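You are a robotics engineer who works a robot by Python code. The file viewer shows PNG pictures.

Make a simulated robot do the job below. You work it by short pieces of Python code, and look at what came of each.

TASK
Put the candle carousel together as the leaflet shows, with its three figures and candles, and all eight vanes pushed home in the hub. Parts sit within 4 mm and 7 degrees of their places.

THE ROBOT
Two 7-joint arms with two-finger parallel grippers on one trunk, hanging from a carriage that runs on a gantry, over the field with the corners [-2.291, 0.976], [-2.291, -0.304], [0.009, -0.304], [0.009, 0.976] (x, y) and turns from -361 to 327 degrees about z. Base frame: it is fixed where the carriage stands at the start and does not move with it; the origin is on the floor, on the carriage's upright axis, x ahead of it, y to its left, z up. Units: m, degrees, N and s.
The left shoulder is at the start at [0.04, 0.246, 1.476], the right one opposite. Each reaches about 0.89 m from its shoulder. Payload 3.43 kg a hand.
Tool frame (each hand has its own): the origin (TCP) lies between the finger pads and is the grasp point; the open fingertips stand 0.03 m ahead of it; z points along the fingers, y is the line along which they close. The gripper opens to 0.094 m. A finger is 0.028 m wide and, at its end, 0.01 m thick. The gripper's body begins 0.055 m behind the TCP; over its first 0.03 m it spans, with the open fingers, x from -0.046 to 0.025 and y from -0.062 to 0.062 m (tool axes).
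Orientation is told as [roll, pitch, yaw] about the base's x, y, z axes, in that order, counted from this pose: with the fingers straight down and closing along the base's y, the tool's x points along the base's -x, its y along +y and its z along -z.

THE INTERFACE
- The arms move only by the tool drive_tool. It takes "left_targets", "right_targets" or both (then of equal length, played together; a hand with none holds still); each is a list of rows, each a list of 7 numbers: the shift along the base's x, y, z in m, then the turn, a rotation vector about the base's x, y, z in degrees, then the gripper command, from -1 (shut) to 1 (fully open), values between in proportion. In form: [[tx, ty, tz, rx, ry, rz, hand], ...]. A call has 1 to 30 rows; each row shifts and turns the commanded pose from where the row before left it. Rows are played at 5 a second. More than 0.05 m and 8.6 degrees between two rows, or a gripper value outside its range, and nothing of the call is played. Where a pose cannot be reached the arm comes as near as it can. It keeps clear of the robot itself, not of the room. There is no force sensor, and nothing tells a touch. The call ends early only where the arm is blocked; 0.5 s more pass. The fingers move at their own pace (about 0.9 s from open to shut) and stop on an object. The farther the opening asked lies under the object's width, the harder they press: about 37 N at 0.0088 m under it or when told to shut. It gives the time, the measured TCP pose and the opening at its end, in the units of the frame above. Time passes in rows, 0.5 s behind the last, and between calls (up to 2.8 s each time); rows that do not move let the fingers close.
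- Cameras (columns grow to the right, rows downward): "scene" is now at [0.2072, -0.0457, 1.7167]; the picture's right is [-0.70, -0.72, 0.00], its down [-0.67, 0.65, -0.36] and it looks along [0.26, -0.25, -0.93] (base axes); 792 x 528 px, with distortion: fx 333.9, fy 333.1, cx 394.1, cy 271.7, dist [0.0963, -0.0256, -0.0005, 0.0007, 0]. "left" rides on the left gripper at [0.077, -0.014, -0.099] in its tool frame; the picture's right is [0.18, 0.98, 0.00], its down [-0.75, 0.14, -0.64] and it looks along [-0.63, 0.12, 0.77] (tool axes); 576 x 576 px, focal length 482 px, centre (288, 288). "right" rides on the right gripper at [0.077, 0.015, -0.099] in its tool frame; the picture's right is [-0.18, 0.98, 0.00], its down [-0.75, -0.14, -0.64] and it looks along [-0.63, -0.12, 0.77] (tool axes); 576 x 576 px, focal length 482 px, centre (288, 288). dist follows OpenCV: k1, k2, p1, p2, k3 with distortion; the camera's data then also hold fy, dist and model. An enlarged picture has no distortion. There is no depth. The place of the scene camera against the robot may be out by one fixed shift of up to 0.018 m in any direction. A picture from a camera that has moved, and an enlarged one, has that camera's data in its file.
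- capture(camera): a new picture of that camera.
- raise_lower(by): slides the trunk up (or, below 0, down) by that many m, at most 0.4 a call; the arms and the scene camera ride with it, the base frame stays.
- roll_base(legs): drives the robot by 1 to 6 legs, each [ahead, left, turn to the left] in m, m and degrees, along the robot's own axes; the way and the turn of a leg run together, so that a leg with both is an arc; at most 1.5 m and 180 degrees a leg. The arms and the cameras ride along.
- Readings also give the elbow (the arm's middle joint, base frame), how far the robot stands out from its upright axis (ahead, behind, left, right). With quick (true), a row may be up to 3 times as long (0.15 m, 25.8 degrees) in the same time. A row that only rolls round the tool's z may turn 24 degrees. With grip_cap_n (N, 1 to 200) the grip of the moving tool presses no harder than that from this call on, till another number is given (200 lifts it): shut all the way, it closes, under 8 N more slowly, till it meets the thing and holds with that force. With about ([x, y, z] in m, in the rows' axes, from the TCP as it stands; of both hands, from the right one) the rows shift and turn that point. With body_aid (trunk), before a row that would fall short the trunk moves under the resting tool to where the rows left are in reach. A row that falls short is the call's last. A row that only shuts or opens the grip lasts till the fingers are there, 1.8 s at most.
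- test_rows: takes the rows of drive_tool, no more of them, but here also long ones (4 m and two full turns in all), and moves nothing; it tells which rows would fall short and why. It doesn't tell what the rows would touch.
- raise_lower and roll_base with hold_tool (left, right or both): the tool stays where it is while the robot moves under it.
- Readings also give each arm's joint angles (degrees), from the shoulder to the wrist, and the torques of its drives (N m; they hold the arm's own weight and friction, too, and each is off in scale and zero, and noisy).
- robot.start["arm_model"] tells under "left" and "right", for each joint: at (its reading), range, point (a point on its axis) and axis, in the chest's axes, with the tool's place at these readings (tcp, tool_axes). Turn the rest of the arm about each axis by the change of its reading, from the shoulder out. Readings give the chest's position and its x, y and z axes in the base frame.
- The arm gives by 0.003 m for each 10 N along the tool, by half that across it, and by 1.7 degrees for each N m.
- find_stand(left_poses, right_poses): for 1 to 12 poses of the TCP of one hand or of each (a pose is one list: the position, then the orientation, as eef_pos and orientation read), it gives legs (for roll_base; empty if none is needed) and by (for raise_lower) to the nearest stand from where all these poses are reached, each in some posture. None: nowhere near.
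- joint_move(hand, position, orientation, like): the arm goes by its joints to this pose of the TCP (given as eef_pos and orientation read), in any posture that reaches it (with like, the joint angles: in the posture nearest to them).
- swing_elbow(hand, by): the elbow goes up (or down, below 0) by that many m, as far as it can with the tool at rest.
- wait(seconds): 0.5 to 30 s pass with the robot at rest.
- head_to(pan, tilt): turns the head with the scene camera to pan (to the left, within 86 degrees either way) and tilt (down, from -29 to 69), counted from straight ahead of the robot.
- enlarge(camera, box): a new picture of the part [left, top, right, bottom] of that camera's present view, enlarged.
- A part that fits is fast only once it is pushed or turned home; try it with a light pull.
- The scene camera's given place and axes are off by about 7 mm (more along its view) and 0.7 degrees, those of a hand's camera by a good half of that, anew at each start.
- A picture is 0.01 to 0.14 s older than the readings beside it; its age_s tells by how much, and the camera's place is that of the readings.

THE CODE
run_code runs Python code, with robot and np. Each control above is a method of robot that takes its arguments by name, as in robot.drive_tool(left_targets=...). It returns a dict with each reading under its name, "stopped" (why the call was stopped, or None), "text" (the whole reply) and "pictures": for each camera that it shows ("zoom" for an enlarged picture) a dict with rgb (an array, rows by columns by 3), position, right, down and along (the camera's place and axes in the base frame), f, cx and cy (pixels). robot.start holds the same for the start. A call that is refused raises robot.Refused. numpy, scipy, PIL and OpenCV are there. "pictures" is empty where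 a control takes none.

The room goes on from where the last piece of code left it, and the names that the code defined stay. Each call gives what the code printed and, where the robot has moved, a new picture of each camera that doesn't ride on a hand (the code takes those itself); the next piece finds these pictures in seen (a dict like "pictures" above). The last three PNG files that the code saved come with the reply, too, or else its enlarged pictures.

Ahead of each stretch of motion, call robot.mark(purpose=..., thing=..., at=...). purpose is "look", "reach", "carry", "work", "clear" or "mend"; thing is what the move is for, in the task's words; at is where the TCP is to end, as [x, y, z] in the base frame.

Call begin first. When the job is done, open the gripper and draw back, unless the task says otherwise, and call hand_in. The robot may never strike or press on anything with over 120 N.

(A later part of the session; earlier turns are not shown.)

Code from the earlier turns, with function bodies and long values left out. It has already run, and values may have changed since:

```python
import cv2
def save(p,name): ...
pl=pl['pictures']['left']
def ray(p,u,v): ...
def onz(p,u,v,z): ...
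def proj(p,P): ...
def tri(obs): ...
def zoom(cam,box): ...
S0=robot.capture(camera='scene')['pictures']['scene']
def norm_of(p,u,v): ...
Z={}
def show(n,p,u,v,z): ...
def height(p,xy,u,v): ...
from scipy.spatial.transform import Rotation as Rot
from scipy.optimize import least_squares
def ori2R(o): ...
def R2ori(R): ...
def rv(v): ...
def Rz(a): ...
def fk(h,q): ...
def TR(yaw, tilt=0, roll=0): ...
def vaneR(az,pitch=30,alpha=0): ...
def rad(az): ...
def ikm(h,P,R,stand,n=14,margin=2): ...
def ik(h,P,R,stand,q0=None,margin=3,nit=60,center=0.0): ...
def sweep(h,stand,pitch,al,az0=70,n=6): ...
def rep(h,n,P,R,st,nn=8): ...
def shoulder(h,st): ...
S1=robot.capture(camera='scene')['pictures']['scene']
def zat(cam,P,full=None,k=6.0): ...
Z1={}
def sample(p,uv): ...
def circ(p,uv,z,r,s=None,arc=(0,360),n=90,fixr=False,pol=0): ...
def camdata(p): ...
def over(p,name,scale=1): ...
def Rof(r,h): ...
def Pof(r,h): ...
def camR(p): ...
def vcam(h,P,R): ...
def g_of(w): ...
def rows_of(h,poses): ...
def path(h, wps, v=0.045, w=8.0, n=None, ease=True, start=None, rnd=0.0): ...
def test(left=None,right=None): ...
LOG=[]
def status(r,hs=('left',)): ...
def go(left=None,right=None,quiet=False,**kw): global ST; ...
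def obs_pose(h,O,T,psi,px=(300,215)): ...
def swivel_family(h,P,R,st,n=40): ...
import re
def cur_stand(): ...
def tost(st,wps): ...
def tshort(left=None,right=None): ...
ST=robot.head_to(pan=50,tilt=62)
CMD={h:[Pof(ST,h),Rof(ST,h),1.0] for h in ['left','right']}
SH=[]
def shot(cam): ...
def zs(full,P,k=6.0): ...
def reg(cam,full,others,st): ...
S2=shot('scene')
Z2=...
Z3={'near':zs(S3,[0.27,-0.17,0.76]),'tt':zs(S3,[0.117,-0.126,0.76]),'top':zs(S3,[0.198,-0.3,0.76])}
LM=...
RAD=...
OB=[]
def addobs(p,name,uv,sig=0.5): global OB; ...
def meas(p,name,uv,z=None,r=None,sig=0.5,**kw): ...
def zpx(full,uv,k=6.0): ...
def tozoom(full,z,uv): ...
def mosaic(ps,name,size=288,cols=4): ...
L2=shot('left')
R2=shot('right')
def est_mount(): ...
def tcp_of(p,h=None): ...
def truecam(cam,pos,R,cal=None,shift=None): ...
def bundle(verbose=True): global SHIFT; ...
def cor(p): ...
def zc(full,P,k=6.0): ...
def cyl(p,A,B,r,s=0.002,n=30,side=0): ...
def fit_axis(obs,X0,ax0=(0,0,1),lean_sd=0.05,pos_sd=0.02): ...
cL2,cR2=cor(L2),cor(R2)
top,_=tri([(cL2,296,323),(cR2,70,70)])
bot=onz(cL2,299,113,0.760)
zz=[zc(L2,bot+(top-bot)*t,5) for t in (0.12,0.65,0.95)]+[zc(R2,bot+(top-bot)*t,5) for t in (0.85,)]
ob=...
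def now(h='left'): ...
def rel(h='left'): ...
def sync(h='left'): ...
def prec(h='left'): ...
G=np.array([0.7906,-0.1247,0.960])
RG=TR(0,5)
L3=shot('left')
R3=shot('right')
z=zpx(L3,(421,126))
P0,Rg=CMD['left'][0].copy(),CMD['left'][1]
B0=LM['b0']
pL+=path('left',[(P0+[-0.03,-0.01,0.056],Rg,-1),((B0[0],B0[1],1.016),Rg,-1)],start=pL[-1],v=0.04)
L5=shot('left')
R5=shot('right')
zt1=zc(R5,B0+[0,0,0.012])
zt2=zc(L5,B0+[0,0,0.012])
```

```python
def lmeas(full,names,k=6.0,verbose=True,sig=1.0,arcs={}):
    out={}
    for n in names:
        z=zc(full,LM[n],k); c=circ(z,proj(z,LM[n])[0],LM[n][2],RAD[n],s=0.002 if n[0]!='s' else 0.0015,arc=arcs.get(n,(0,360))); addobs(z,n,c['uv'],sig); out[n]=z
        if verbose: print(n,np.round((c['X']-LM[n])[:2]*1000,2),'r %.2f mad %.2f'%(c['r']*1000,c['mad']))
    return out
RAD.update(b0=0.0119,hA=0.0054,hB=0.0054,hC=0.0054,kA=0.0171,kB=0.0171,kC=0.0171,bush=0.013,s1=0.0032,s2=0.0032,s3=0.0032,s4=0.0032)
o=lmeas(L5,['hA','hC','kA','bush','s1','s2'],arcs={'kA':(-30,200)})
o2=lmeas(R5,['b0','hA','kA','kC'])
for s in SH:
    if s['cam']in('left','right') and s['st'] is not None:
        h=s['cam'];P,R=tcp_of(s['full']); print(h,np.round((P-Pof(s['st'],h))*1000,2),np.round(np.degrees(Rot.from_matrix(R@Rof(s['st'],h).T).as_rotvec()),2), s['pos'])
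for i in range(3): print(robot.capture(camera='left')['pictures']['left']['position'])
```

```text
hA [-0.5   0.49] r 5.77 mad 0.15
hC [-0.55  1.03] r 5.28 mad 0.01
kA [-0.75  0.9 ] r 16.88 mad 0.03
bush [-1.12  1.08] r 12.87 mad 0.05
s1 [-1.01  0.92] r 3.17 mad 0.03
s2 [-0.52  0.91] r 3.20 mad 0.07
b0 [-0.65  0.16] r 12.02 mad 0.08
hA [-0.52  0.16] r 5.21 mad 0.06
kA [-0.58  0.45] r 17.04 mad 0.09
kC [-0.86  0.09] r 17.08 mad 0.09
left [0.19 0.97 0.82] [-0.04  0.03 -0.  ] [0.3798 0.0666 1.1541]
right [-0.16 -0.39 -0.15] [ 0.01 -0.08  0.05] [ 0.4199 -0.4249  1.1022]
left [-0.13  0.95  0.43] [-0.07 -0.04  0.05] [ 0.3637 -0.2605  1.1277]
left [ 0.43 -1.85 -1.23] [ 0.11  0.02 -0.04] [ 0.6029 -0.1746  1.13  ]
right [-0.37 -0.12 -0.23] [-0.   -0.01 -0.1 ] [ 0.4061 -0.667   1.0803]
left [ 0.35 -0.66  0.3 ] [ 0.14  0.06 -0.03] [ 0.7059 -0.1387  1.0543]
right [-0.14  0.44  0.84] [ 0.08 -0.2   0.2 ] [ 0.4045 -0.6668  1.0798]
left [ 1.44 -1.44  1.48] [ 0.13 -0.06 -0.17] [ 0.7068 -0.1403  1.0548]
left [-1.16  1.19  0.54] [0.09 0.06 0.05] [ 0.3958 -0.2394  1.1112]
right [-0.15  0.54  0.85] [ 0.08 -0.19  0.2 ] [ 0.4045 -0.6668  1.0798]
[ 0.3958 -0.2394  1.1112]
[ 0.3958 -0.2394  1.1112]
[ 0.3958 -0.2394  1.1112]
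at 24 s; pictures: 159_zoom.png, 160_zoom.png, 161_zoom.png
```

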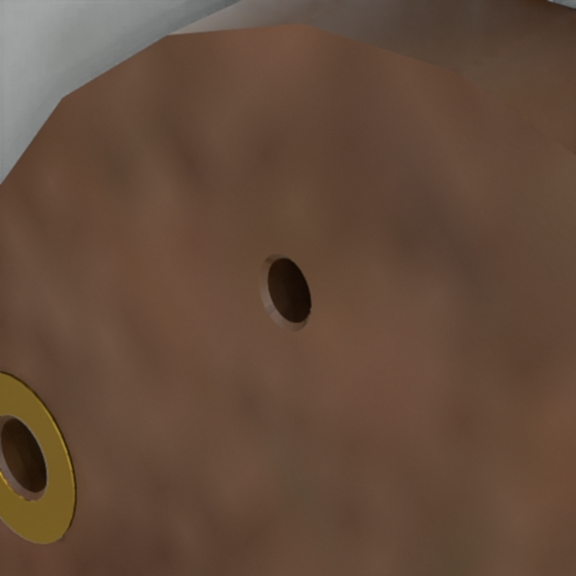

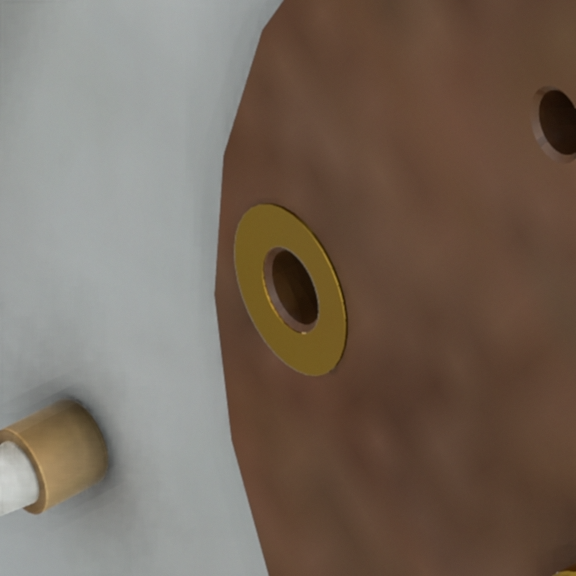

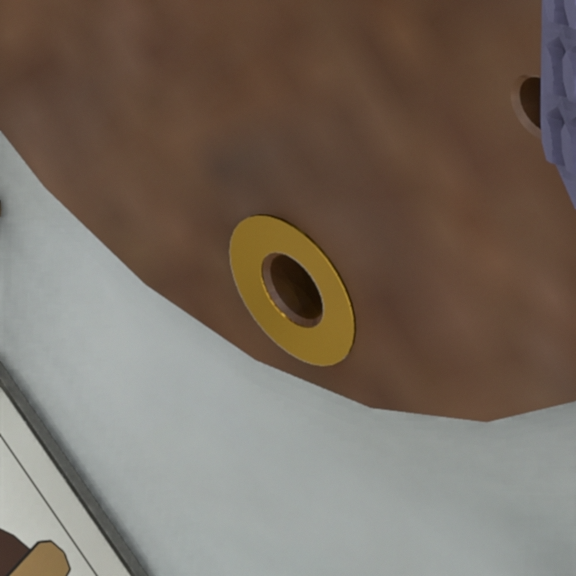

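```python
for n in ['b0','hA','kA','kC']:
    a=[o for o in OB if o[1]==n and o[0] in (R2['_shot'],R5['_shot'])]; print(n,(np.array(a[1][2:4])-np.array(a[0][2:4]))*500,'mm at 0.5 m')
print(camdata(R2)); print(camdata(R3)); print(camdata(R5))
for s in (R2,R3,R5): st=SH[s['_shot']]['st']; print(st['right_eef_pos'],st['right_orientation'],st['right_joint angles'])
def pnp(full,names=None):
    s=full['_shot']; ob=[o for o in OB if o[0]==s and (names is None or o[1] in names)]; p0,R0_=truecam(full['_cam'],SH[s]['pos'],SH[s]['R'])
    def f(w):
        R=cv2.Rodrigues(w[3:])[0]@R0_; r=[]
        for _,n,a,b,sg in ob:
            c=R.T@(LM[n]-p0-w[:3]); r+=[(c[0]-a*c[2])/0.0002,(c[1]-b*c[2])/0.0002]
        return np.r_[r,w[:3]/0.001,w[3:]/0.002]
    so=least_squares(f,np.zeros(6),x_scale=1e-3,loss='soft_l1'); return so.x,so.fun[:-6]*0.2
print(pnp(L5)); print(pnp(R5))
```

```text
b0 [-0.0684 -0.9621] mm at 0.5 m
hA [-0.1995 -1.1581] mm at 0.5 m
kA [-0.2143 -0.8691] mm at 0.5 m
kC [ 0.0703 -0.8247] mm at 0.5 m
{'position': array([ 0.4061, -0.667 ,  1.0803]), 'right': array([-0.5528, -0.2486, -0.7954]), 'down': array([-0.8319,  0.2209,  0.5091]), 'along': array([ 0.0492,  0.9431, -0.3289]), 'f': 481.8, 'cx': 288.0, 'cy': 288.0, 'age_s': 0.045}
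{'position': array([ 0.4045, -0.6668,  1.0798]), 'right': array([-0.552 , -0.2475, -0.7962]), 'down': array([-0.8323,  0.2202,  0.5087]), 'along': array([ 0.0494,  0.9435, -0.3275]), 'f': 481.8, 'cx': 288.0, 'cy': 288.0, 'age_s': 0.038}
{'position': array([ 0.4045, -0.6668,  1.0798]), 'right': array([-0.5521, -0.2475, -0.7961]), 'down': array([-0.8323,  0.2201,  0.5088]), 'along': array([ 0.0493,  0.9436, -0.3275]), 'f': 481.8, 'cx': 288.0, 'cy': 288.0, 'age_s': 0.019}
[0.4156, -0.5477, 1.0384] [-54.6, -1.7, 134.5] [18.7, 9.5, -15.0, 79.0, -71.4, -24.5, -76.8]
[0.4138, -0.548, 1.037] [-54.5, -1.8, 134.2] [18.6, 9.5, -14.9, 79.1, -71.4, -24.6, -76.7]
[0.4138, -0.5481, 1.037] [-54.5, -1.8, 134.2] [18.6, 9.5, -14.9, 79.1, -71.4, -24.6, -76.7]
(array([ 0.0003, -0.0003, -0.0001, -0.0016, -0.0011,  0.0002]), array([ 0.3993, -0.122 , -0.0838, -0.0597, -0.0655,  0.0933, -0.1016,  0.1233,  0.0459, -0.0163, -0.0081, -0.0105]))
(array([ 0.0003,  0.0004, -0.0002, -0.0002,  0.0002, -0.0012]), array([-0.0015,  0.0191, -0.0083,  0.0423,  0.0525, -0.0304, -0.0448, -0.0404]))
at 24 s; pictures: none, as the robot has not moved
```

```python
def cor(p):
    if p.get('_cor'): p=p['_raw']
    s=SH[p['_shot']]; q=dict(p); pos,R=truecam(p['_cam'],s['pos'],s['R'])
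    if 'fix' in s: pos=pos+s['fix'][:3]; R=cv2.Rodrigues(s['fix'][3:])[0]@R
    q.update(position=pos,right=R[:,0],down=R[:,1],along=R[:,2],_cor=True,_raw=p,_ov=[]); return q
def pin(full,names=None):
    x,r=pnp(full,names); SH[full['_shot']]['fix']=x; print(full['_cam'],'pin',np.round(x[:3]*1000,2),np.round(np.degrees(x[3:]),3),'res',np.round(np.abs(r).max(),2))
L6=shot('left'); R6=shot('right')
lmeas(L6,['hC','kA','bush','s1','s2','b0'],arcs={'kA':(-30,200),'b0':(35,325)},verbose=False); lmeas(R6,['b0','hA','kA','kC'],verbose=False); pin(L6); pin(R6)
P,R=tcp_of(L6); print(P)
A=np.array([B0[0],B0[1]+0.002,0.803]); Bt=P-[0,0,0.04]
zz=[zc(R6,A+(Bt-A)*t,5) for t in (0.1,0.5,0.85)]+[zc(L6,A+(Bt-A)*t,5) for t in (0.1,0.7)]
ob=[]
for z in zz: ob+=cyl(z,A,Bt,0.004,n=90,s=0.0025)
X,a,rr,mad=fit_axis(ob,A); print(X,a,rr,mad,len(ob), 'tip-hole',(X-B0)*1000)
mosaic(zz,'a.png',400,3)
def along_axis(p,uv,X,a):
    d=ray(p,*uv); M=np.stack([a,-d],1); t=np.linalg.lstsq(M,p['position']-X,rcond=None)[0]; return X+a*t[0]
print(along_axis(cor(zt1) if '_shot' in zt1 else zt1,(260,317),X,a))
```

```text
left pin [ 0.71 -0.53  0.1 ] [-0.081 -0.008  0.03 ] res 0.54
right pin [ 0.27  0.36 -0.2 ] [-0.008  0.009 -0.067] res 0.05
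[ 0.4801 -0.2249  1.019 ]
[ 0.4792 -0.2269  0.803 ] [0.0044 0.0072 1.    ] 0.003892487077663342 0.014722123733625667 240 tip-hole [-0.8846  1.7169 22.1825]
[ 0.4792 -0.2269  0.7996]
at 24 s; pictures: a.png
```

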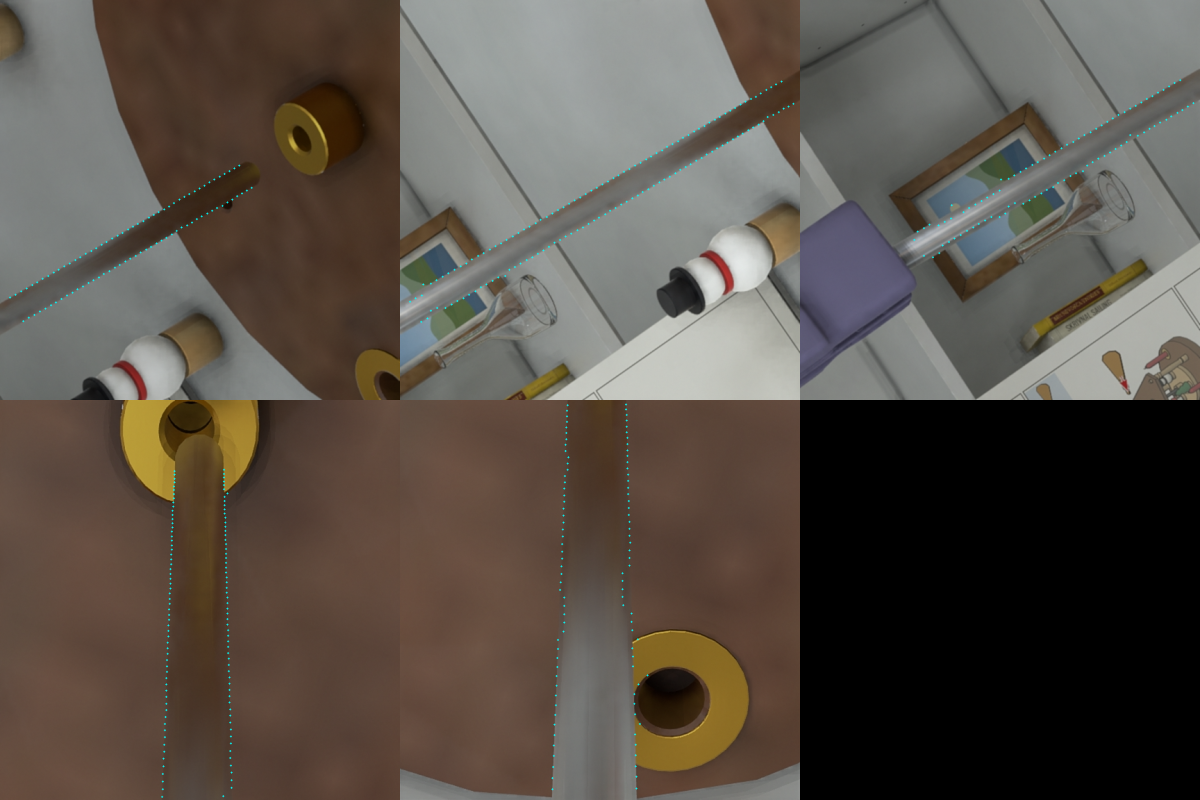

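```python
def delta_pose(h,X,a,T,at=(0,0,1),Ptrue=None,gain=1.0):
    dR=Rot.from_rotvec(Rot.align_vectors([np.array(at,float)],[np.array(a,float)])[0].as_rotvec()*gain).as_matrix()
    P=Pof(ST,h) if Ptrue is None else Ptrue
    return CMD[h][0]+(np.array(T)+dR@(P-X)-P), dR@CMD[h][1]
tip=np.array([0.4792,-0.2269,0.7993])
Pn,Rn=delta_pose('left',tip,a,B0+[0,0,0.004])
go(path('left',[(Pn,Rn,-1)],n=2))
def meas_shaft(ztip):
    L=shot('left'); R=shot('right')
    lmeas(L,['hC','kA','bush','s1','s2'],arcs={'kA':(-30,200)},verbose=False); lmeas(R,['hA','kA','kC'],verbose=False); pin(L); pin(R)
    P,_=tcp_of(L); A=np.array([B0[0],B0[1],ztip+0.004]); Bt=P-[0,0,0.04]
    zz=[zc(R,A+(Bt-A)*t,5) for t in (0.05,0.5,0.85)]+[zc(L,A+(Bt-A)*t,5) for t in (0.1,0.7)]
    ob=[]
    for z in zz: ob+=cyl(z,A,Bt,0.004,n=90,s=0.002)
    X,a,rr,mad=fit_axis(ob,A); print('axis',a,'mad',mad,len(ob),'tip-hole',(X-B0)*1000,'TCP',P)
    mosaic([zz[0],zz[3]],'a.png',576); return X,a
X,a=meas_shaft(0.785)
```

```text
left pos [ 0.482  -0.2308  1.0036] ori [0.3, -5.1, 0.3] open 0.0076 err mm [1.9 1.  2.1] rot err [-0.12  0.15  0.33] q [-10.0, 4.8, 0.5, 113.3, 10.6, -99.3, 22.7] elbow [0.1575, -0.0478, 1.1374] chest z 1.4772 t 24.7
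left pin [ 0.6  -0.93 -0.18] [-0.176 -0.038  0.031] res 0.99
right pin [ 0.3   0.34 -0.22] [-0.005  0.002 -0.069] res 0.05
axis [-0.0003 -0.0027  1.    ] mad 0.010017129570856577 241 tip-hole [-0.6522  0.3698  8.1825] TCP [ 0.4789 -0.228   1.0023]
at 25 s; pictures: scene, a.png
```

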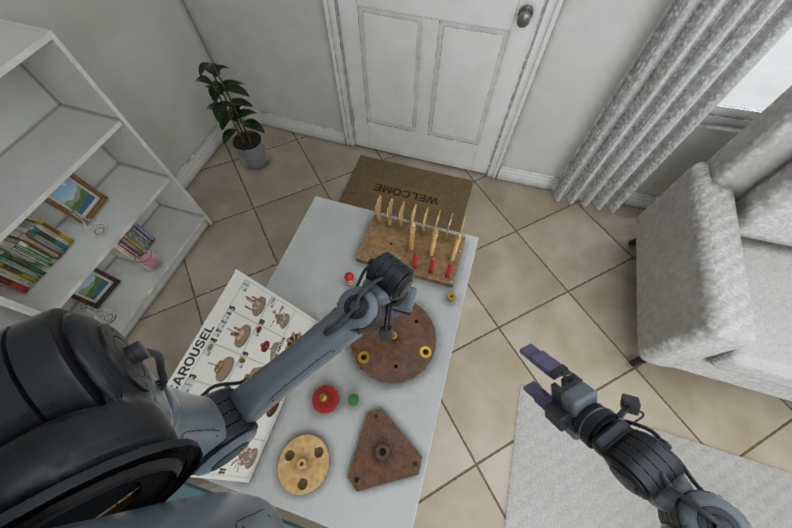

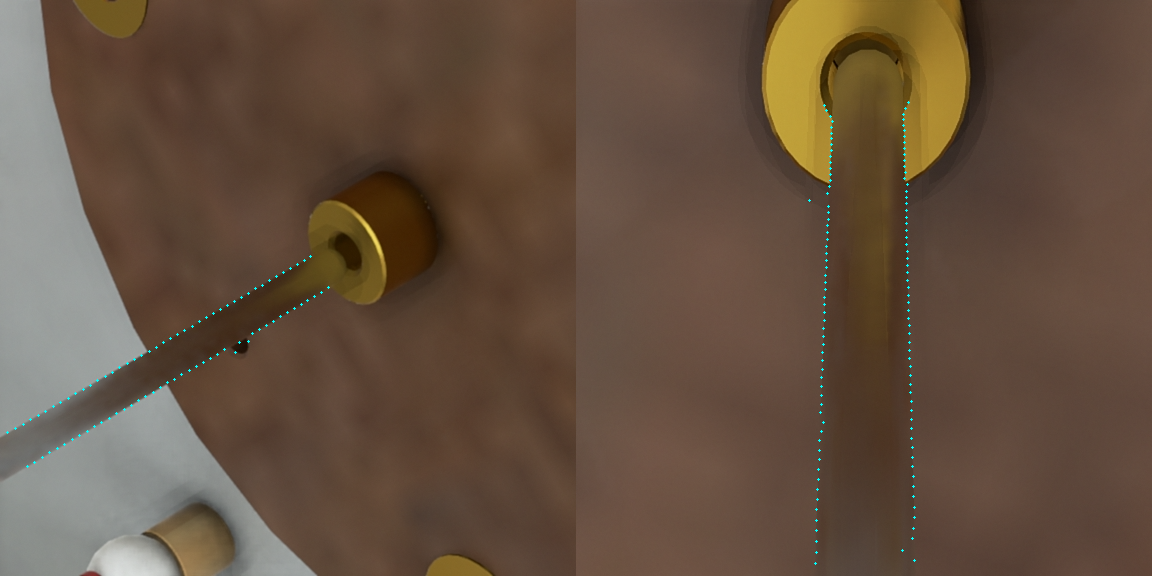

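```python
robot.mark(purpose='carry',thing='shaft',at=[0.480,-0.2286,0.965])
P0,Rn,_=CMD['left']; d=np.array([0.0006,-0.0003,0])
go([(P0+d+[0,0,-z],Rn,-1) for z in (0.003,0.008,0.016,0.025,0.032,0.037)]); prec()
print(ST['left_joint torques'])
R7=shot('right'); L7=shot('left'); mosaic([zc(R7,B0),zc(R7,B0+[0,0,0.17],4),zc(L7,B0+[0,0,0.19],3)],'a.png',450)
```

```text
left pos [ 0.4801 -0.2304  0.9661] ori [0.3, -5.1, 0.3] open 0.0076 err mm [-0.6  1.7  1.6] rot err [-0.12  0.15  0.33] q [-10.5, 3.7, 0.7, 108.0, 10.7, -93.4, 22.2] elbow [0.1505, -0.0511, 1.1385] chest z 1.4772 t 26.2
left TCP [ 0.4791 -0.2307  0.9676] err mm [-1.57  1.42  3.09] deg [-0.05 -0.07  0.42]
[5.63, 2.77, 2.34, 9.48, 0.1, 0.12, -0.15]
at 26 s; pictures: scene, a.png
```

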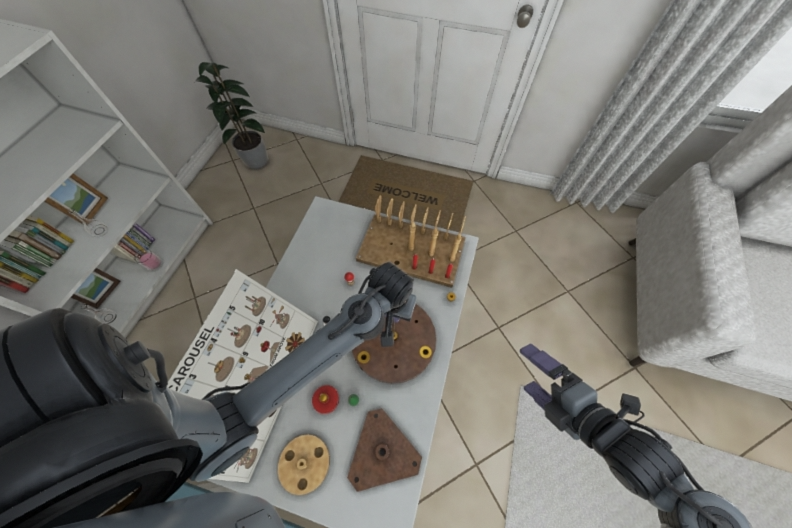

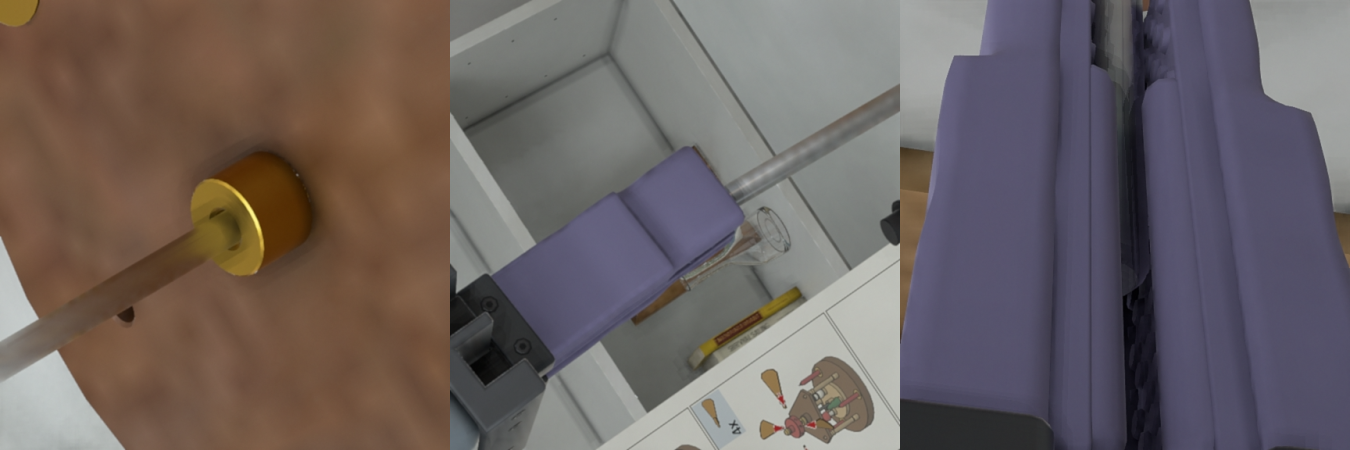

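```python
def tq(h='left',n=4):
    for t in LOG[-n:]: print(re.search(h+r'_eef_pos: (.*)',t).group(1),re.search(h+r'_joint torques: (.*)',t).group(1))
P0,Rn,_=CMD['left']
go([(P0+[0,0,-z],Rn,-1) for z in (0.003,0.005)]); prec(); tq()
```

```text
left pos [ 0.4825 -0.23    0.9665] ori [0.3, -5.0, 0.2] open 0.0077 err mm [1.8 2.1 7. ] rot err [-0.12  0.25  0.23] q [-10.1, 3.5, 0.8, 107.6, 10.6, -93.5, 22.0] elbow [0.1551, -0.0515, 1.1409] chest z 1.4753 t 26.9
left TCP [ 0.4815 -0.2314  0.9668] err mm [0.86 0.75 7.26] deg [0.04 0.04 0.41]
[0.4813, -0.2261, 1.0185] [6.32, 2.79, 2.26, 9.04, 0.05, 0.07, -0.12]
[0.482, -0.2308, 1.0036] [6.29, 3.36, 2.25, 9.19, 0.11, 0.09, -0.07]
[0.4801, -0.2304, 0.9661] [5.63, 2.77, 2.34, 9.48, 0.1, 0.12, -0.15]
[0.4825, -0.23, 0.9665] [2.61, 2.89, 1.65, 5.32, 0.07, 0.33, -0.07]
at 27 s; pictures: scene
```

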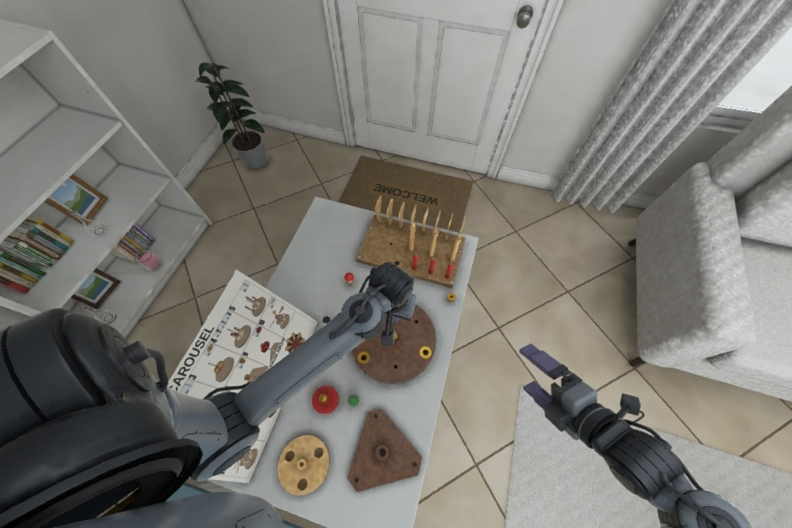

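```python
def stereo(name,items,z,r,s=0.0015):
    obs=[]
    for p,uv in items:
        q=cor(p); c=circ(q,uv,z,r,s=s); obs.append((q,*c['uv'])); addobs(q,name,c['uv'],0.6)
    X,e=tri(obs); LM[name]=X; RAD[name]=c['r']*(q['position'][2]-X[2])/(q['position'][2]-z); print(name,X,'r %.2f'%(RAD[name]*1000),e); return X
def pred(p,X): return proj(cor(p),X)[0]
cs=cor(Z['tt'])
g=onz(cs,485,347,0.77); stereo('tt0',[(Z['tt'],(485,347)),(Z3['tt'],pred(Z3['tt'],g))],0.77,0.012,s=0.003)
for n,uv in [('ttA',(464,248)),('ttB',(567,387)),('ttC',(405,406))]:
    g=onz(cs,*uv,0.752); stereo(n,[(Z['tt'],uv),(Z3['tt'],pred(Z3['tt'],g))],0.752,0.012,s=0.002)
cs=cor(Z['top'])
g=onz(cs,524,222,0.765); stereo('tp0',[(Z['top'],(524,222)),(Z3['top'],pred(Z3['top'],g)),(Z1['top'],(438,309))],0.765,0.009,s=0.002)
for n,uv in [('tpA',(347,184)),('tpB',(632,108)),('tpC',(576,406))]:
    g=onz(cs,*uv,0.748); stereo(n,[(Z['top'],uv),(Z3['top'],pred(Z3['top'],g))],0.748,0.006,s=0.002)
print('hub top',tri([(cs,142,394),(cor(Z3['near']),281,221)]))
print('tree tip',tri([(cs,228,236),(cor(Z3['near']),446,221)]))
cl=cor(Z2['leaf'])
print('leaf corner low',tri([(cor(Z['fig']),395,444),(cl,586,151)]))
print('leaf corner high',tri([(cor(pl),512,245),(cor(S2),236,270)]))
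print('leaf near low',tri([(cor(S0),431,468),(cor(S2),248,483)]))
print('table corner',tri([(cor(S0),169,286),(cor(pl),323,405),(cor(S2),315,197)]))
save(Z3['tt'],'a.png')
```

```text
tt0 [ 0.1182 -0.1113  0.775 ] r 10.84 [array([-0., -0.]), array([-0.,  0.])]
ttA [ 0.1506 -0.1365  0.753 ] r 11.41 [array([-0.1, -0.1]), array([-0.1,  0.2])]
ttB [ 0.0804 -0.1265  0.7524] r 11.47 [array([0., 0.]), array([ 0., -0.])]
ttC [ 0.124  -0.0705  0.752 ] r 11.45 [array([0., 0.]), array([ 0., -0.])]
tp0 [ 0.1972 -0.2893  0.7647] r 8.11 [array([-0.1,  0.1]), array([0.2, 0.5]), array([-0. , -0.5])]
tpA [ 0.2697 -0.2464  0.7489] r 5.81 [array([0.1, 0.1]), array([ 0. , -0.1])]
tpB [ 0.1975 -0.3723  0.7488] r 6.01 [array([0.1, 0.1]), array([ 0.1, -0.2])]
tpC [ 0.1246 -0.2469  0.748 ] r 5.69 [array([-0.1, -0.1]), array([-0.1,  0.2])]
hub top (array([ 0.2679, -0.1044,  0.7845]), [array([-0.8, -0.9]), array([-0.5,  1.2])])
tree tip (array([ 0.2872, -0.1774,  0.8136]), [array([-0.1, -0.1]), array([-0.1,  0.2])])
leaf corner low (array([0.4628, 0.007 , 0.7554]), [array([-1.9, -2.1]), array([-0.4,  1.3])])
leaf corner high (array([0.4582, 0.1541, 1.0116]), [array([-5.3, -2.1]), array([-0.8, -0.3])])
leaf near low (array([0.0427, 0.0038, 0.7356]), [array([-0.4, -0.5]), array([-0.3,  0.6])])
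table corner (array([0.9147, 0.2126, 0.739 ]), [array([0.1, 0.5]), array([-0.7, -0.1]), array([ 0.1, -0.3])])
at 27 s; pictures: a.png
```

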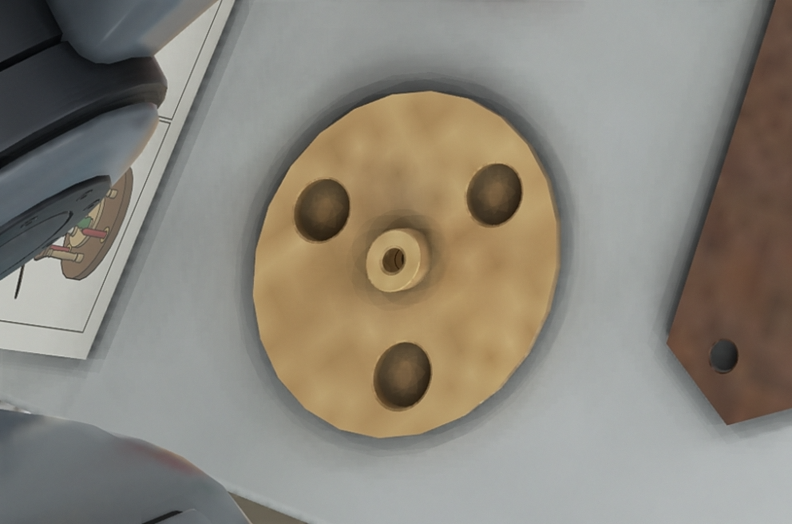

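```python
TT=LM['tt0'].copy(); TT[2]=0.7525
def ttpose(c,yaw,p=43):
    R=TR(yaw,p)
    # lowest fingertip corner 2.5 mm above the disc, 3 mm on the hand's side of the axis
    fw=rad(yaw); corner=np.array(c)+[0,0,0.003]-fw*0.003
    return corner-R@[0.0138,0,0.03],R
P0,Rn,_=CMD['left']
for yaw in [-155,-140,0,20,60,90]:
  P,R=ttpose(TT,yaw)
  for y2 in ([-90,-50] if yaw<-100 else [0]):
    Ph,Rh=ttpose([B0[0],B0[1],1.005],y2); Pl,Rl=ttpose([B0[0],B0[1],0.795],y2)
    W=[(P0+[0,0,0.06],Rn,1),((0.33,-0.16,1.0),TR(yaw/2,22),1),(P+[0,0,0.08],R,1),(P,R,1),(P+[0,0,0.1],R,1),((0.3,-0.17,1.0),TR((yaw+y2)/2,43),1),(Ph,Rh,1),(Pl,Rl,1)]
    print(yaw,y2,np.round(P,3),tshort(W))
```

```text
-155 -90 [ 0.13  -0.106  0.787] left hand would fall short: row 2, 3, 4, 5, 6, 7, 8 (row 2: the arm would meet the robot's body; short by 0.084 m and 40.0 degrees; another posture of the arm reaches the last pose)
-155 -50 [ 0.13  -0.106  0.787] left hand would fall short: row 2, 3, 4, 5, 6, 7, 8 (row 2: the arm would meet the robot's body; short by 0.084 m and 40.0 degrees; another posture of the arm reaches the last pose)
-140 -90 [ 0.128 -0.103  0.787] left hand would fall short: row 2, 3, 4, 5, 6, 7, 8 (row 2: the arm would meet the robot's body; short by 0.081 m and 35.0 degrees; another posture of the arm reaches the last pose)
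-140 -50 [ 0.128 -0.103  0.787] left hand would fall short: row 2, 3, 4, 5, 6, 7, 8 (row 2: the arm would meet the robot's body; short by 0.081 m and 35.0 degrees; another posture of the arm reaches the last pose)
0 0 [ 0.105 -0.111  0.787] every row is in reach
20 0 [ 0.106 -0.116  0.787] left hand would fall short: row 5, 6 (row 5: joint 6, 7 at its end (1 is at the shoulder); short by 0.007 m and 0.0 degrees; another posture of the arm reaches the last pose)
60 0 [ 0.112 -0.123  0.787] left hand would fall short: row 5, 6, 7 (row 5: joint 6, 7 at its end (1 is at the shoulder); short by 0.007 m and 0.0 degrees; another posture of the arm reaches the last pose)
90 0 [ 0.118 -0.125  0.787] left hand would fall short: row 6, 7 (row 6: joint 6, 7 at its end (1 is at the shoulder); short by 0.214 m and 45.0 degrees; another posture of the arm reaches the last pose)
at 27 s; pictures: scene
```

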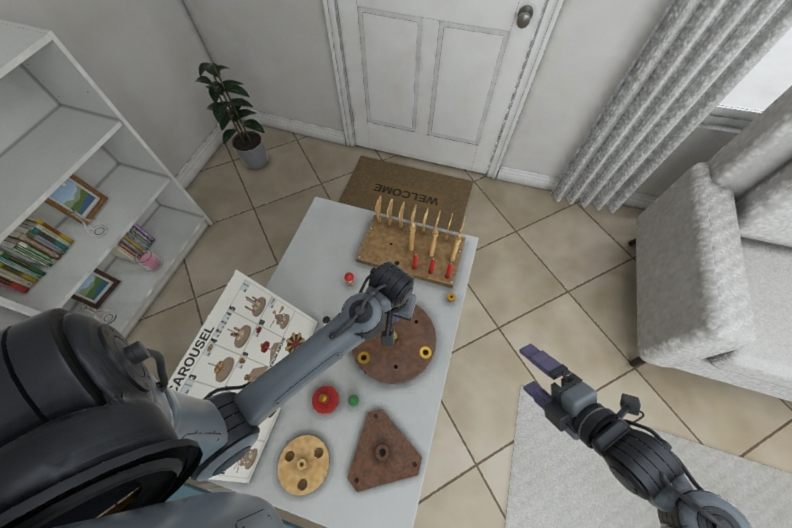

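```python
print('blue corner',tri([(cor(S0),541,364),(cor(S1),385,526)]))
P,R=ttpose(TT,0)
c0=cor(S0); c0['_ov']=[proj(c0,np.array([[x,y,0.74] for x in np.linspace(-0.12,0.1,12) for y in (-0.19,-0.11,-0.03)]))]; over(c0,'a.png',2)
st=cur_stand(); q=ST['left_joint angles']
for Pp,Rr,g in path('left',[(CMD['left'][0]+[0,0,0.06],CMD['left'][1],1),((0.33,-0.17,1.0),TR(0,20),1),(P+[0,0,0.08],R,1),(P,R,1)]):
    q,e,pts=ik('left',Pp,Rr,st,q); print(np.round(Pp,2),np.round(q).astype(int),np.round(pts[3],2),np.round(pts[4],2))
```

```text
blue corner (array([-0.0014, -0.4007,  0.724 ]), [array([-0.2, -0.3]), array([-0.2,  0.4])])
[ 0.48 -0.23  0.98] [-10   4   0 110  11 -96  23] [ 0.16 -0.05  1.14] [ 0.39 -0.2   1.16]
[ 0.48 -0.23  1.02] [ -10    6   -1  116   11 -102   24] [ 0.16 -0.04  1.14] [ 0.39 -0.2   1.19]
[ 0.44 -0.21  1.01] [-20   9  -4 123  12 -96  28] [0.12 0.   1.15] [ 0.34 -0.18  1.18]
[ 0.4  -0.2   1.01] [-28  17  -9 129  13 -89  37] [0.11 0.06 1.17] [ 0.29 -0.15  1.18]
[ 0.36 -0.18  1.  ] [-34  33 -20 133  16 -82  53] [0.14 0.14 1.22] [ 0.26 -0.12  1.18]
[ 0.32 -0.17  1.  ] [ -6  63 -67 135  23 -79  88] [0.32 0.16 1.3 ] [ 0.25 -0.09  1.19]
[ 0.29 -0.16  0.97] [  55   53 -139  133   16  -84  132] [0.44 0.04 1.33] [ 0.25 -0.1   1.18]
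[ 0.25 -0.15  0.95] [  54   41 -143  129   -2  -91  160] [ 0.45 -0.02  1.3 ] [ 0.23 -0.12  1.15]
[ 0.22 -0.14  0.93] [  48   33 -144  123   -6  -98  169] [ 0.42 -0.05  1.26] [ 0.19 -0.13  1.12]
[ 0.18 -0.13  0.91] [  40   27 -144  116   -2 -104  169] [ 0.39 -0.06  1.22] [ 0.14 -0.13  1.09]
[ 0.15 -0.12  0.89] [  33   21 -144  108    1 -109  169] [ 0.35 -0.08  1.19] [ 0.1  -0.12  1.07]
[ 0.11 -0.11  0.87] [  25   16 -144   99    3 -112  169] [ 0.31 -0.08  1.17] [ 0.05 -0.12  1.04]
[ 0.1  -0.11  0.83] [  22   14 -144   89    4 -107  169] [ 0.28 -0.09  1.16] [ 0.04 -0.12  1.  ]
[ 0.1  -0.11  0.8 ] [  19   12 -144   82    5 -102  169] [ 0.27 -0.09  1.15] [ 0.04 -0.11  0.98]
[ 0.1  -0.11  0.79] [  18   11 -144   78    5 -100  169] [ 0.26 -0.09  1.15] [ 0.04 -0.11  0.97]
at 27 s; pictures: a.png
```

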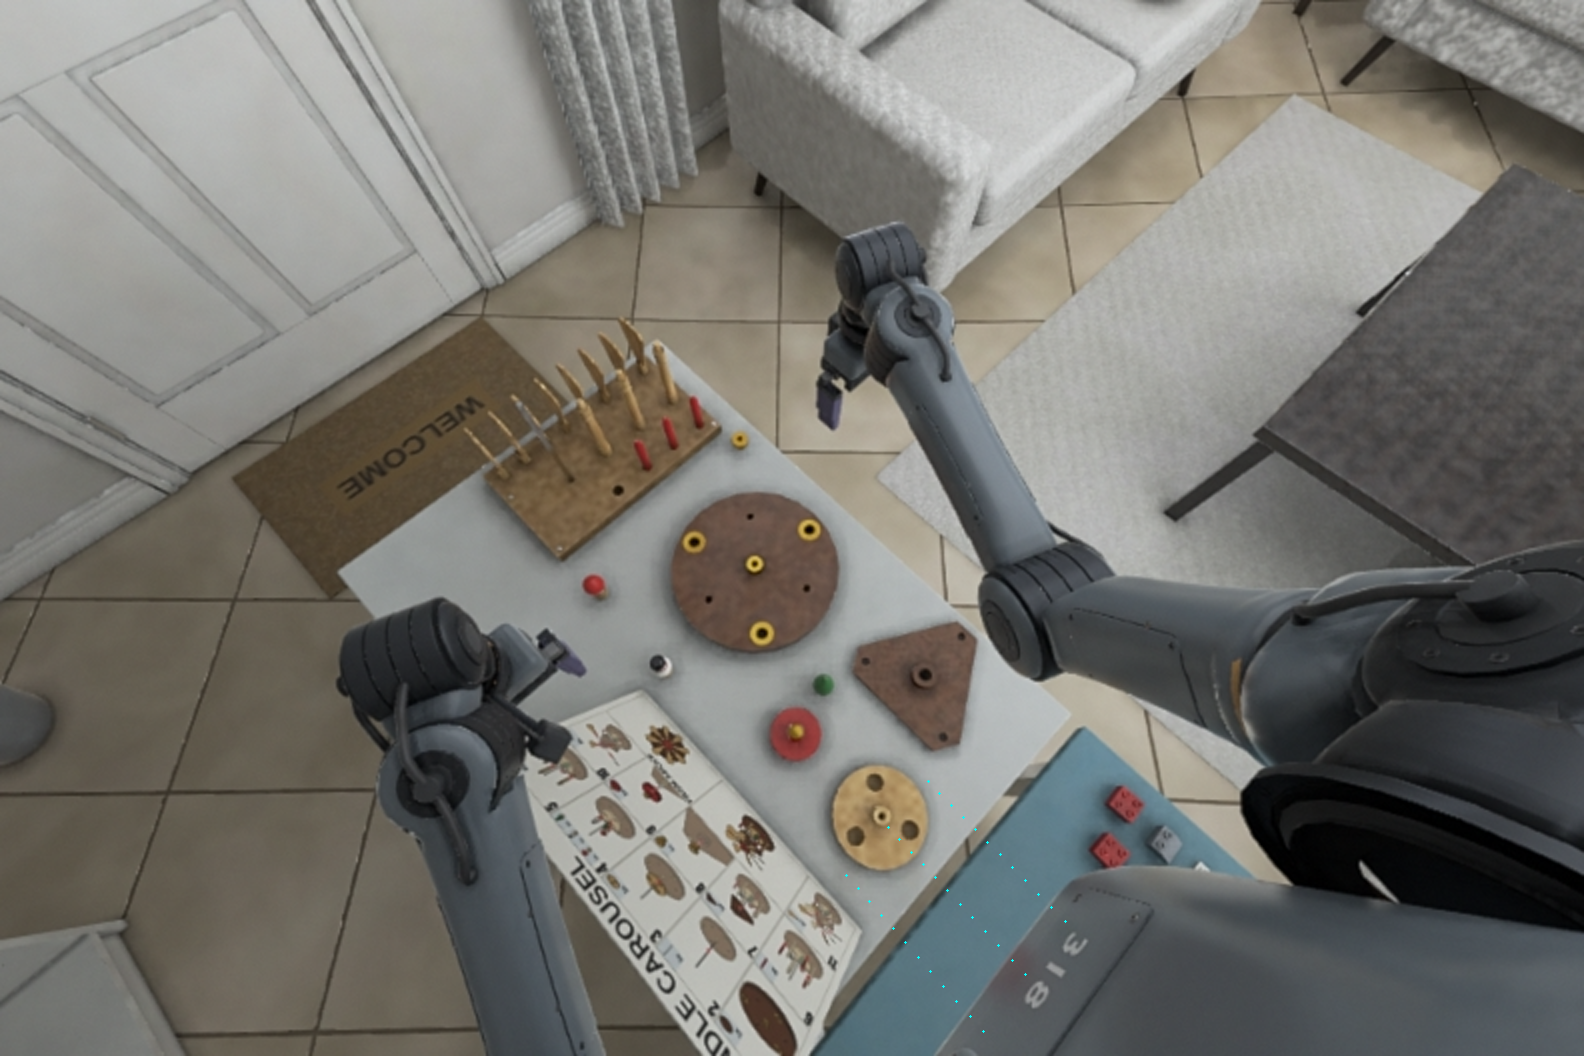

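```python
P0,Rn,_=CMD['left']; PT,RT=ttpose(TT,0)
off=np.array([0.0005,0.0015,0.002])  # tool stood this far from my running target before the contact
robot.mark(purpose='clear',thing='shaft',at=[0.42,-0.225,0.99])
p1=[(P0+[0,0,0.004],Rn,g_of(0.03))]; p1+=[(P0+[-0.004,0,0.012],Rn,g_of(0.04))]
p2=path('left',[((0.42,-0.225,0.99),TR(0,12),g_of(0.045)),((0.28,-0.19,0.91),TR(0,38),None),(PT-off+[0.02,-0.01,0.07],RT,None),(PT-off+[0,0,0.045],RT,None)],start=p1[-1])
print(tshort(p1+p2),len(p2))
go(p1,quiet=True)
robot.mark(purpose='reach',thing='turntable',at=[float(x) for x in PT])
go(p2); prec()
L8=shot('left'); save(L8,'a.png'); save(zc(L8,LM['tt0'],4),'b.png')
```

```text
every row is in reach 12
left pos [ 0.1029 -0.1073  0.833 ] ori [-0.5, -43.0, 0.6] open 0.0456 err mm [-1.5  5.5  3.1] rot err [-0.37 -0.    0.26] q [-48.0, 11.1, -49.2, 81.4, 68.6, -4.2, 42.3] elbow [-0.0113, 0.0758, 1.2337] chest z 1.4759 t 31.7
left TCP [ 0.1033 -0.1081  0.8334] err mm [-1.09  4.66  3.58] deg [-0.46 -0.08  0.13]
at 32 s; pictures: scene, a.png, b.png
```

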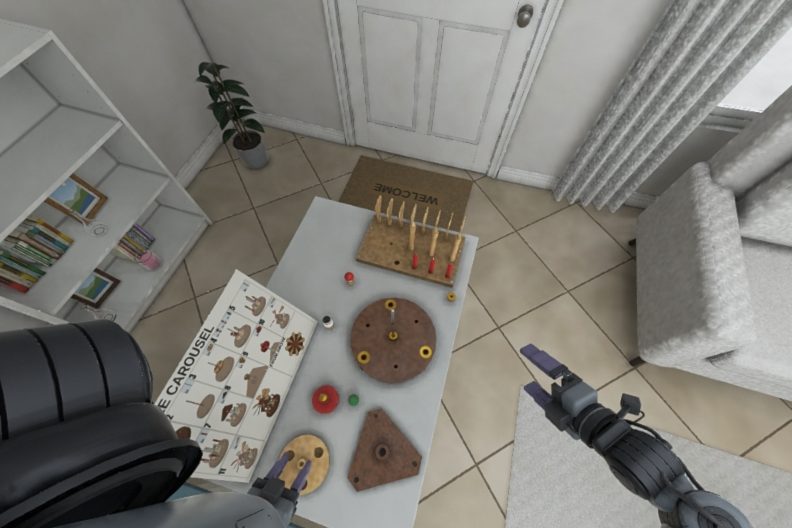

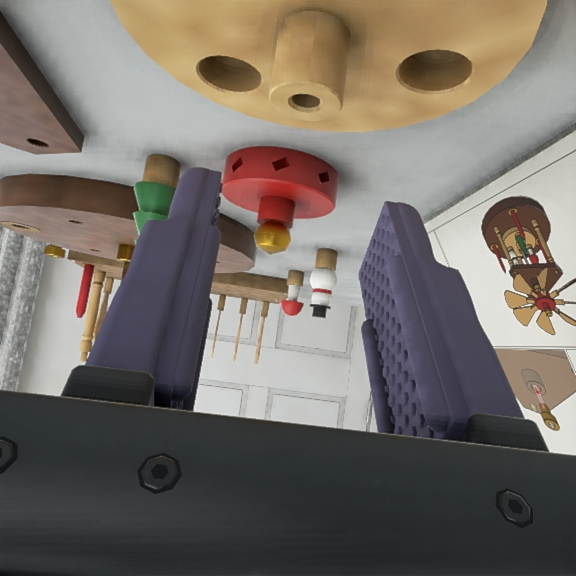

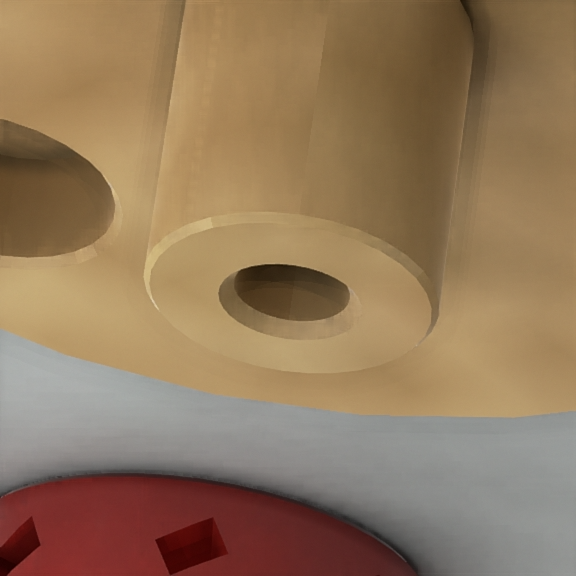

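```python
zb=zc(L8,LM['tt0'],4); c=circ(zb,(291,299),LM['tt0'][2],0.0103,s=0.0012); print(c, 'vs',LM['tt0'])
c2=circ(zb,(291,301),LM['tt0'][2],0.0052,s=0.0008); print(c2)
for n,uv in [('ttA',(228,73)),('ttC',(435,70))]:
    z=cor(zpx(L8,uv,5)); cc=circ(z,tozoom(cor(L8),z,uv),0.7525,0.011,s=0.002); print(n,cc['X'],cc['r'],LM[n])
ZH=cor(zpx(L8,(281,195),4)); ZF=cor(zpx(L8,(308,285),6)); ZT=cor(zpx(L8,(160,200),5))
mosaic([ZH,ZF,ZT,zb],'a.png',576,2)
S5=shot('scene'); Z5={'tt':zc(S5,LM['tt0']),'base':zc(S5,B0+[0,0,0.08])}; save(Z5['tt'],'b.png')
# shaft as it stands
R8=shot('right'); lmeas(R8,['hA','kA','kC'],verbose=False); pin(R8)
lmeas(S5,['hA','hB','hC','kB','kC'],verbose=False,sig=0.5); pin(S5); Z5['base']=cor(Z5['base'])
A=B0+[0,0,0.01]; Bt=B0+[0,0,0.19]; zz=[zc(R8,A+(Bt-A)*t,5) for t in (0.1,0.5,0.9)]+[Z5['base']]
ob=[]
for z in zz: ob+=cyl(z,A,Bt,0.004,n=90,s=0.003)
XS,aS,rr,mad=fit_axis(ob,B0); print('shaft',XS-B0,aS,mad,len(ob)); mosaic(zz,'c.png',400,4)
```

```text
{'uv': array([290.0532, 303.4045]), 'X': array([ 0.1204, -0.1108,  0.775 ]), 'r': np.float64(0.010546931916883355), 'mad': np.float64(0.039651030562689454)} vs [ 0.1182 -0.1113  0.775 ]
{'uv': array([289.6962, 303.4015]), 'X': array([ 0.1204, -0.1108,  0.775 ]), 'r': np.float64(0.005328926024869338), 'mad': np.float64(0.028937998890384616)}
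ttA [ 0.1521 -0.1361  0.7525] 0.011365646866464853 [ 0.1506 -0.1365  0.753 ]
ttC [ 0.1256 -0.0701  0.7525] 0.011410018173385031 [ 0.124  -0.0705  0.752 ]
right pin [ 0.26  0.39 -0.24] [ 0.001  0.006 -0.062] res 0.05
scene pin [-0.16  0.    0.36] [0.    0.003 0.   ] res 0.07
shaft [-0.0002  0.0001  0.    ] [-0.0001  0.0004  1.    ] 0.020437644434003158 206
at 32 s; pictures: a.png, b.png, c.png
```

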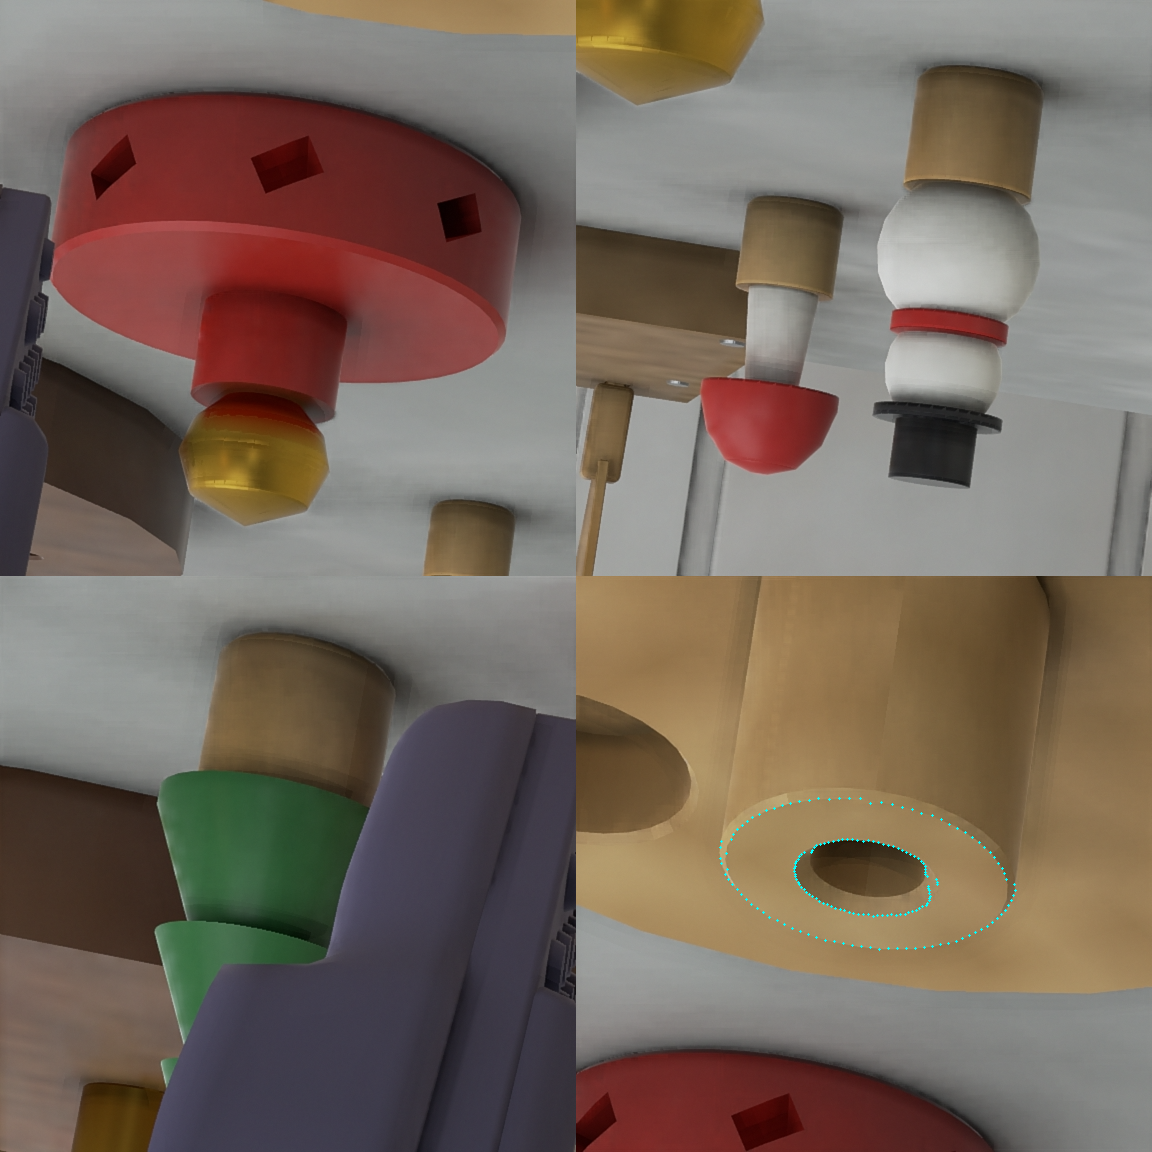

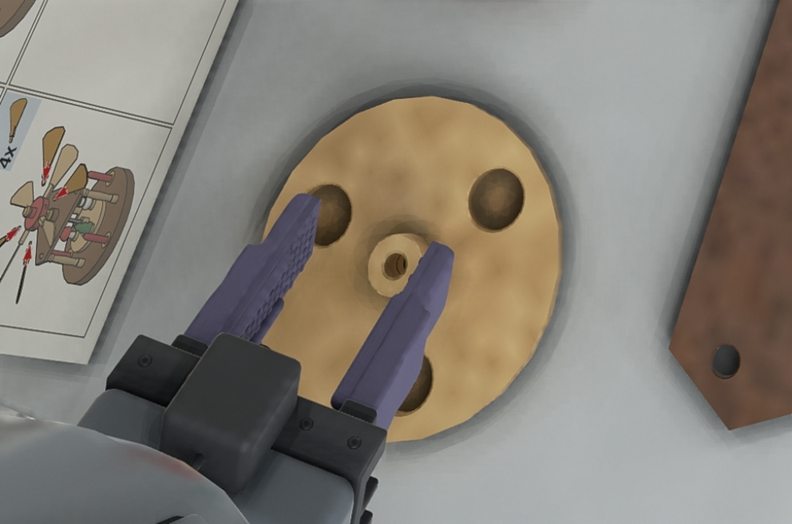

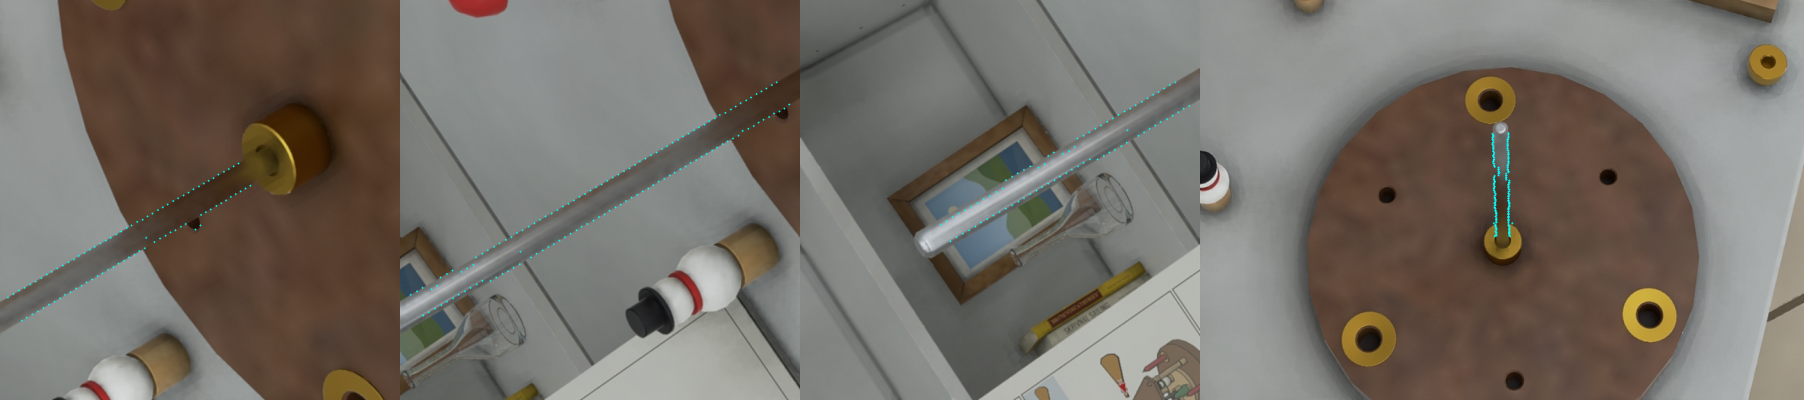

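```python
SHTOP=along_axis(zz[2],(925*576/400-800*576/400,243*576/400),XS,aS); print('shaft top',SHTOP)
sync(); PT,RT=ttpose([0.1198,-0.1108,0.7525],0)
go(path('left',[(PT,RT,g_of(0.04))],n=3)); prec()
L9=shot('left'); P,R=tcp_of(L9); print('corner z',(P+R@[0.0138,0,0.03])[2]); save(L9,'a.png')
```

```text
shaft top [ 0.4799 -0.2284  0.977 ]
left pos [ 0.107  -0.1134  0.7863] ori [-0.2, -42.9, 0.3] open 0.0431 err mm [ 0.6 -2.6 -0.6] rot err [-0.15  0.1   0.16] q [-42.7, 6.3, -46.4, 68.3, 64.7, -1.8, 47.4] elbow [-0.0122, 0.0404, 1.212] chest z 1.4758 t 32.9
left TCP [ 0.1075 -0.1135  0.7858] err mm [ 1.11 -2.73 -1.05] deg [-0.16  0.06  0.12]
corner z 0.7544408748353163
at 33 s; pictures: scene, a.png
```

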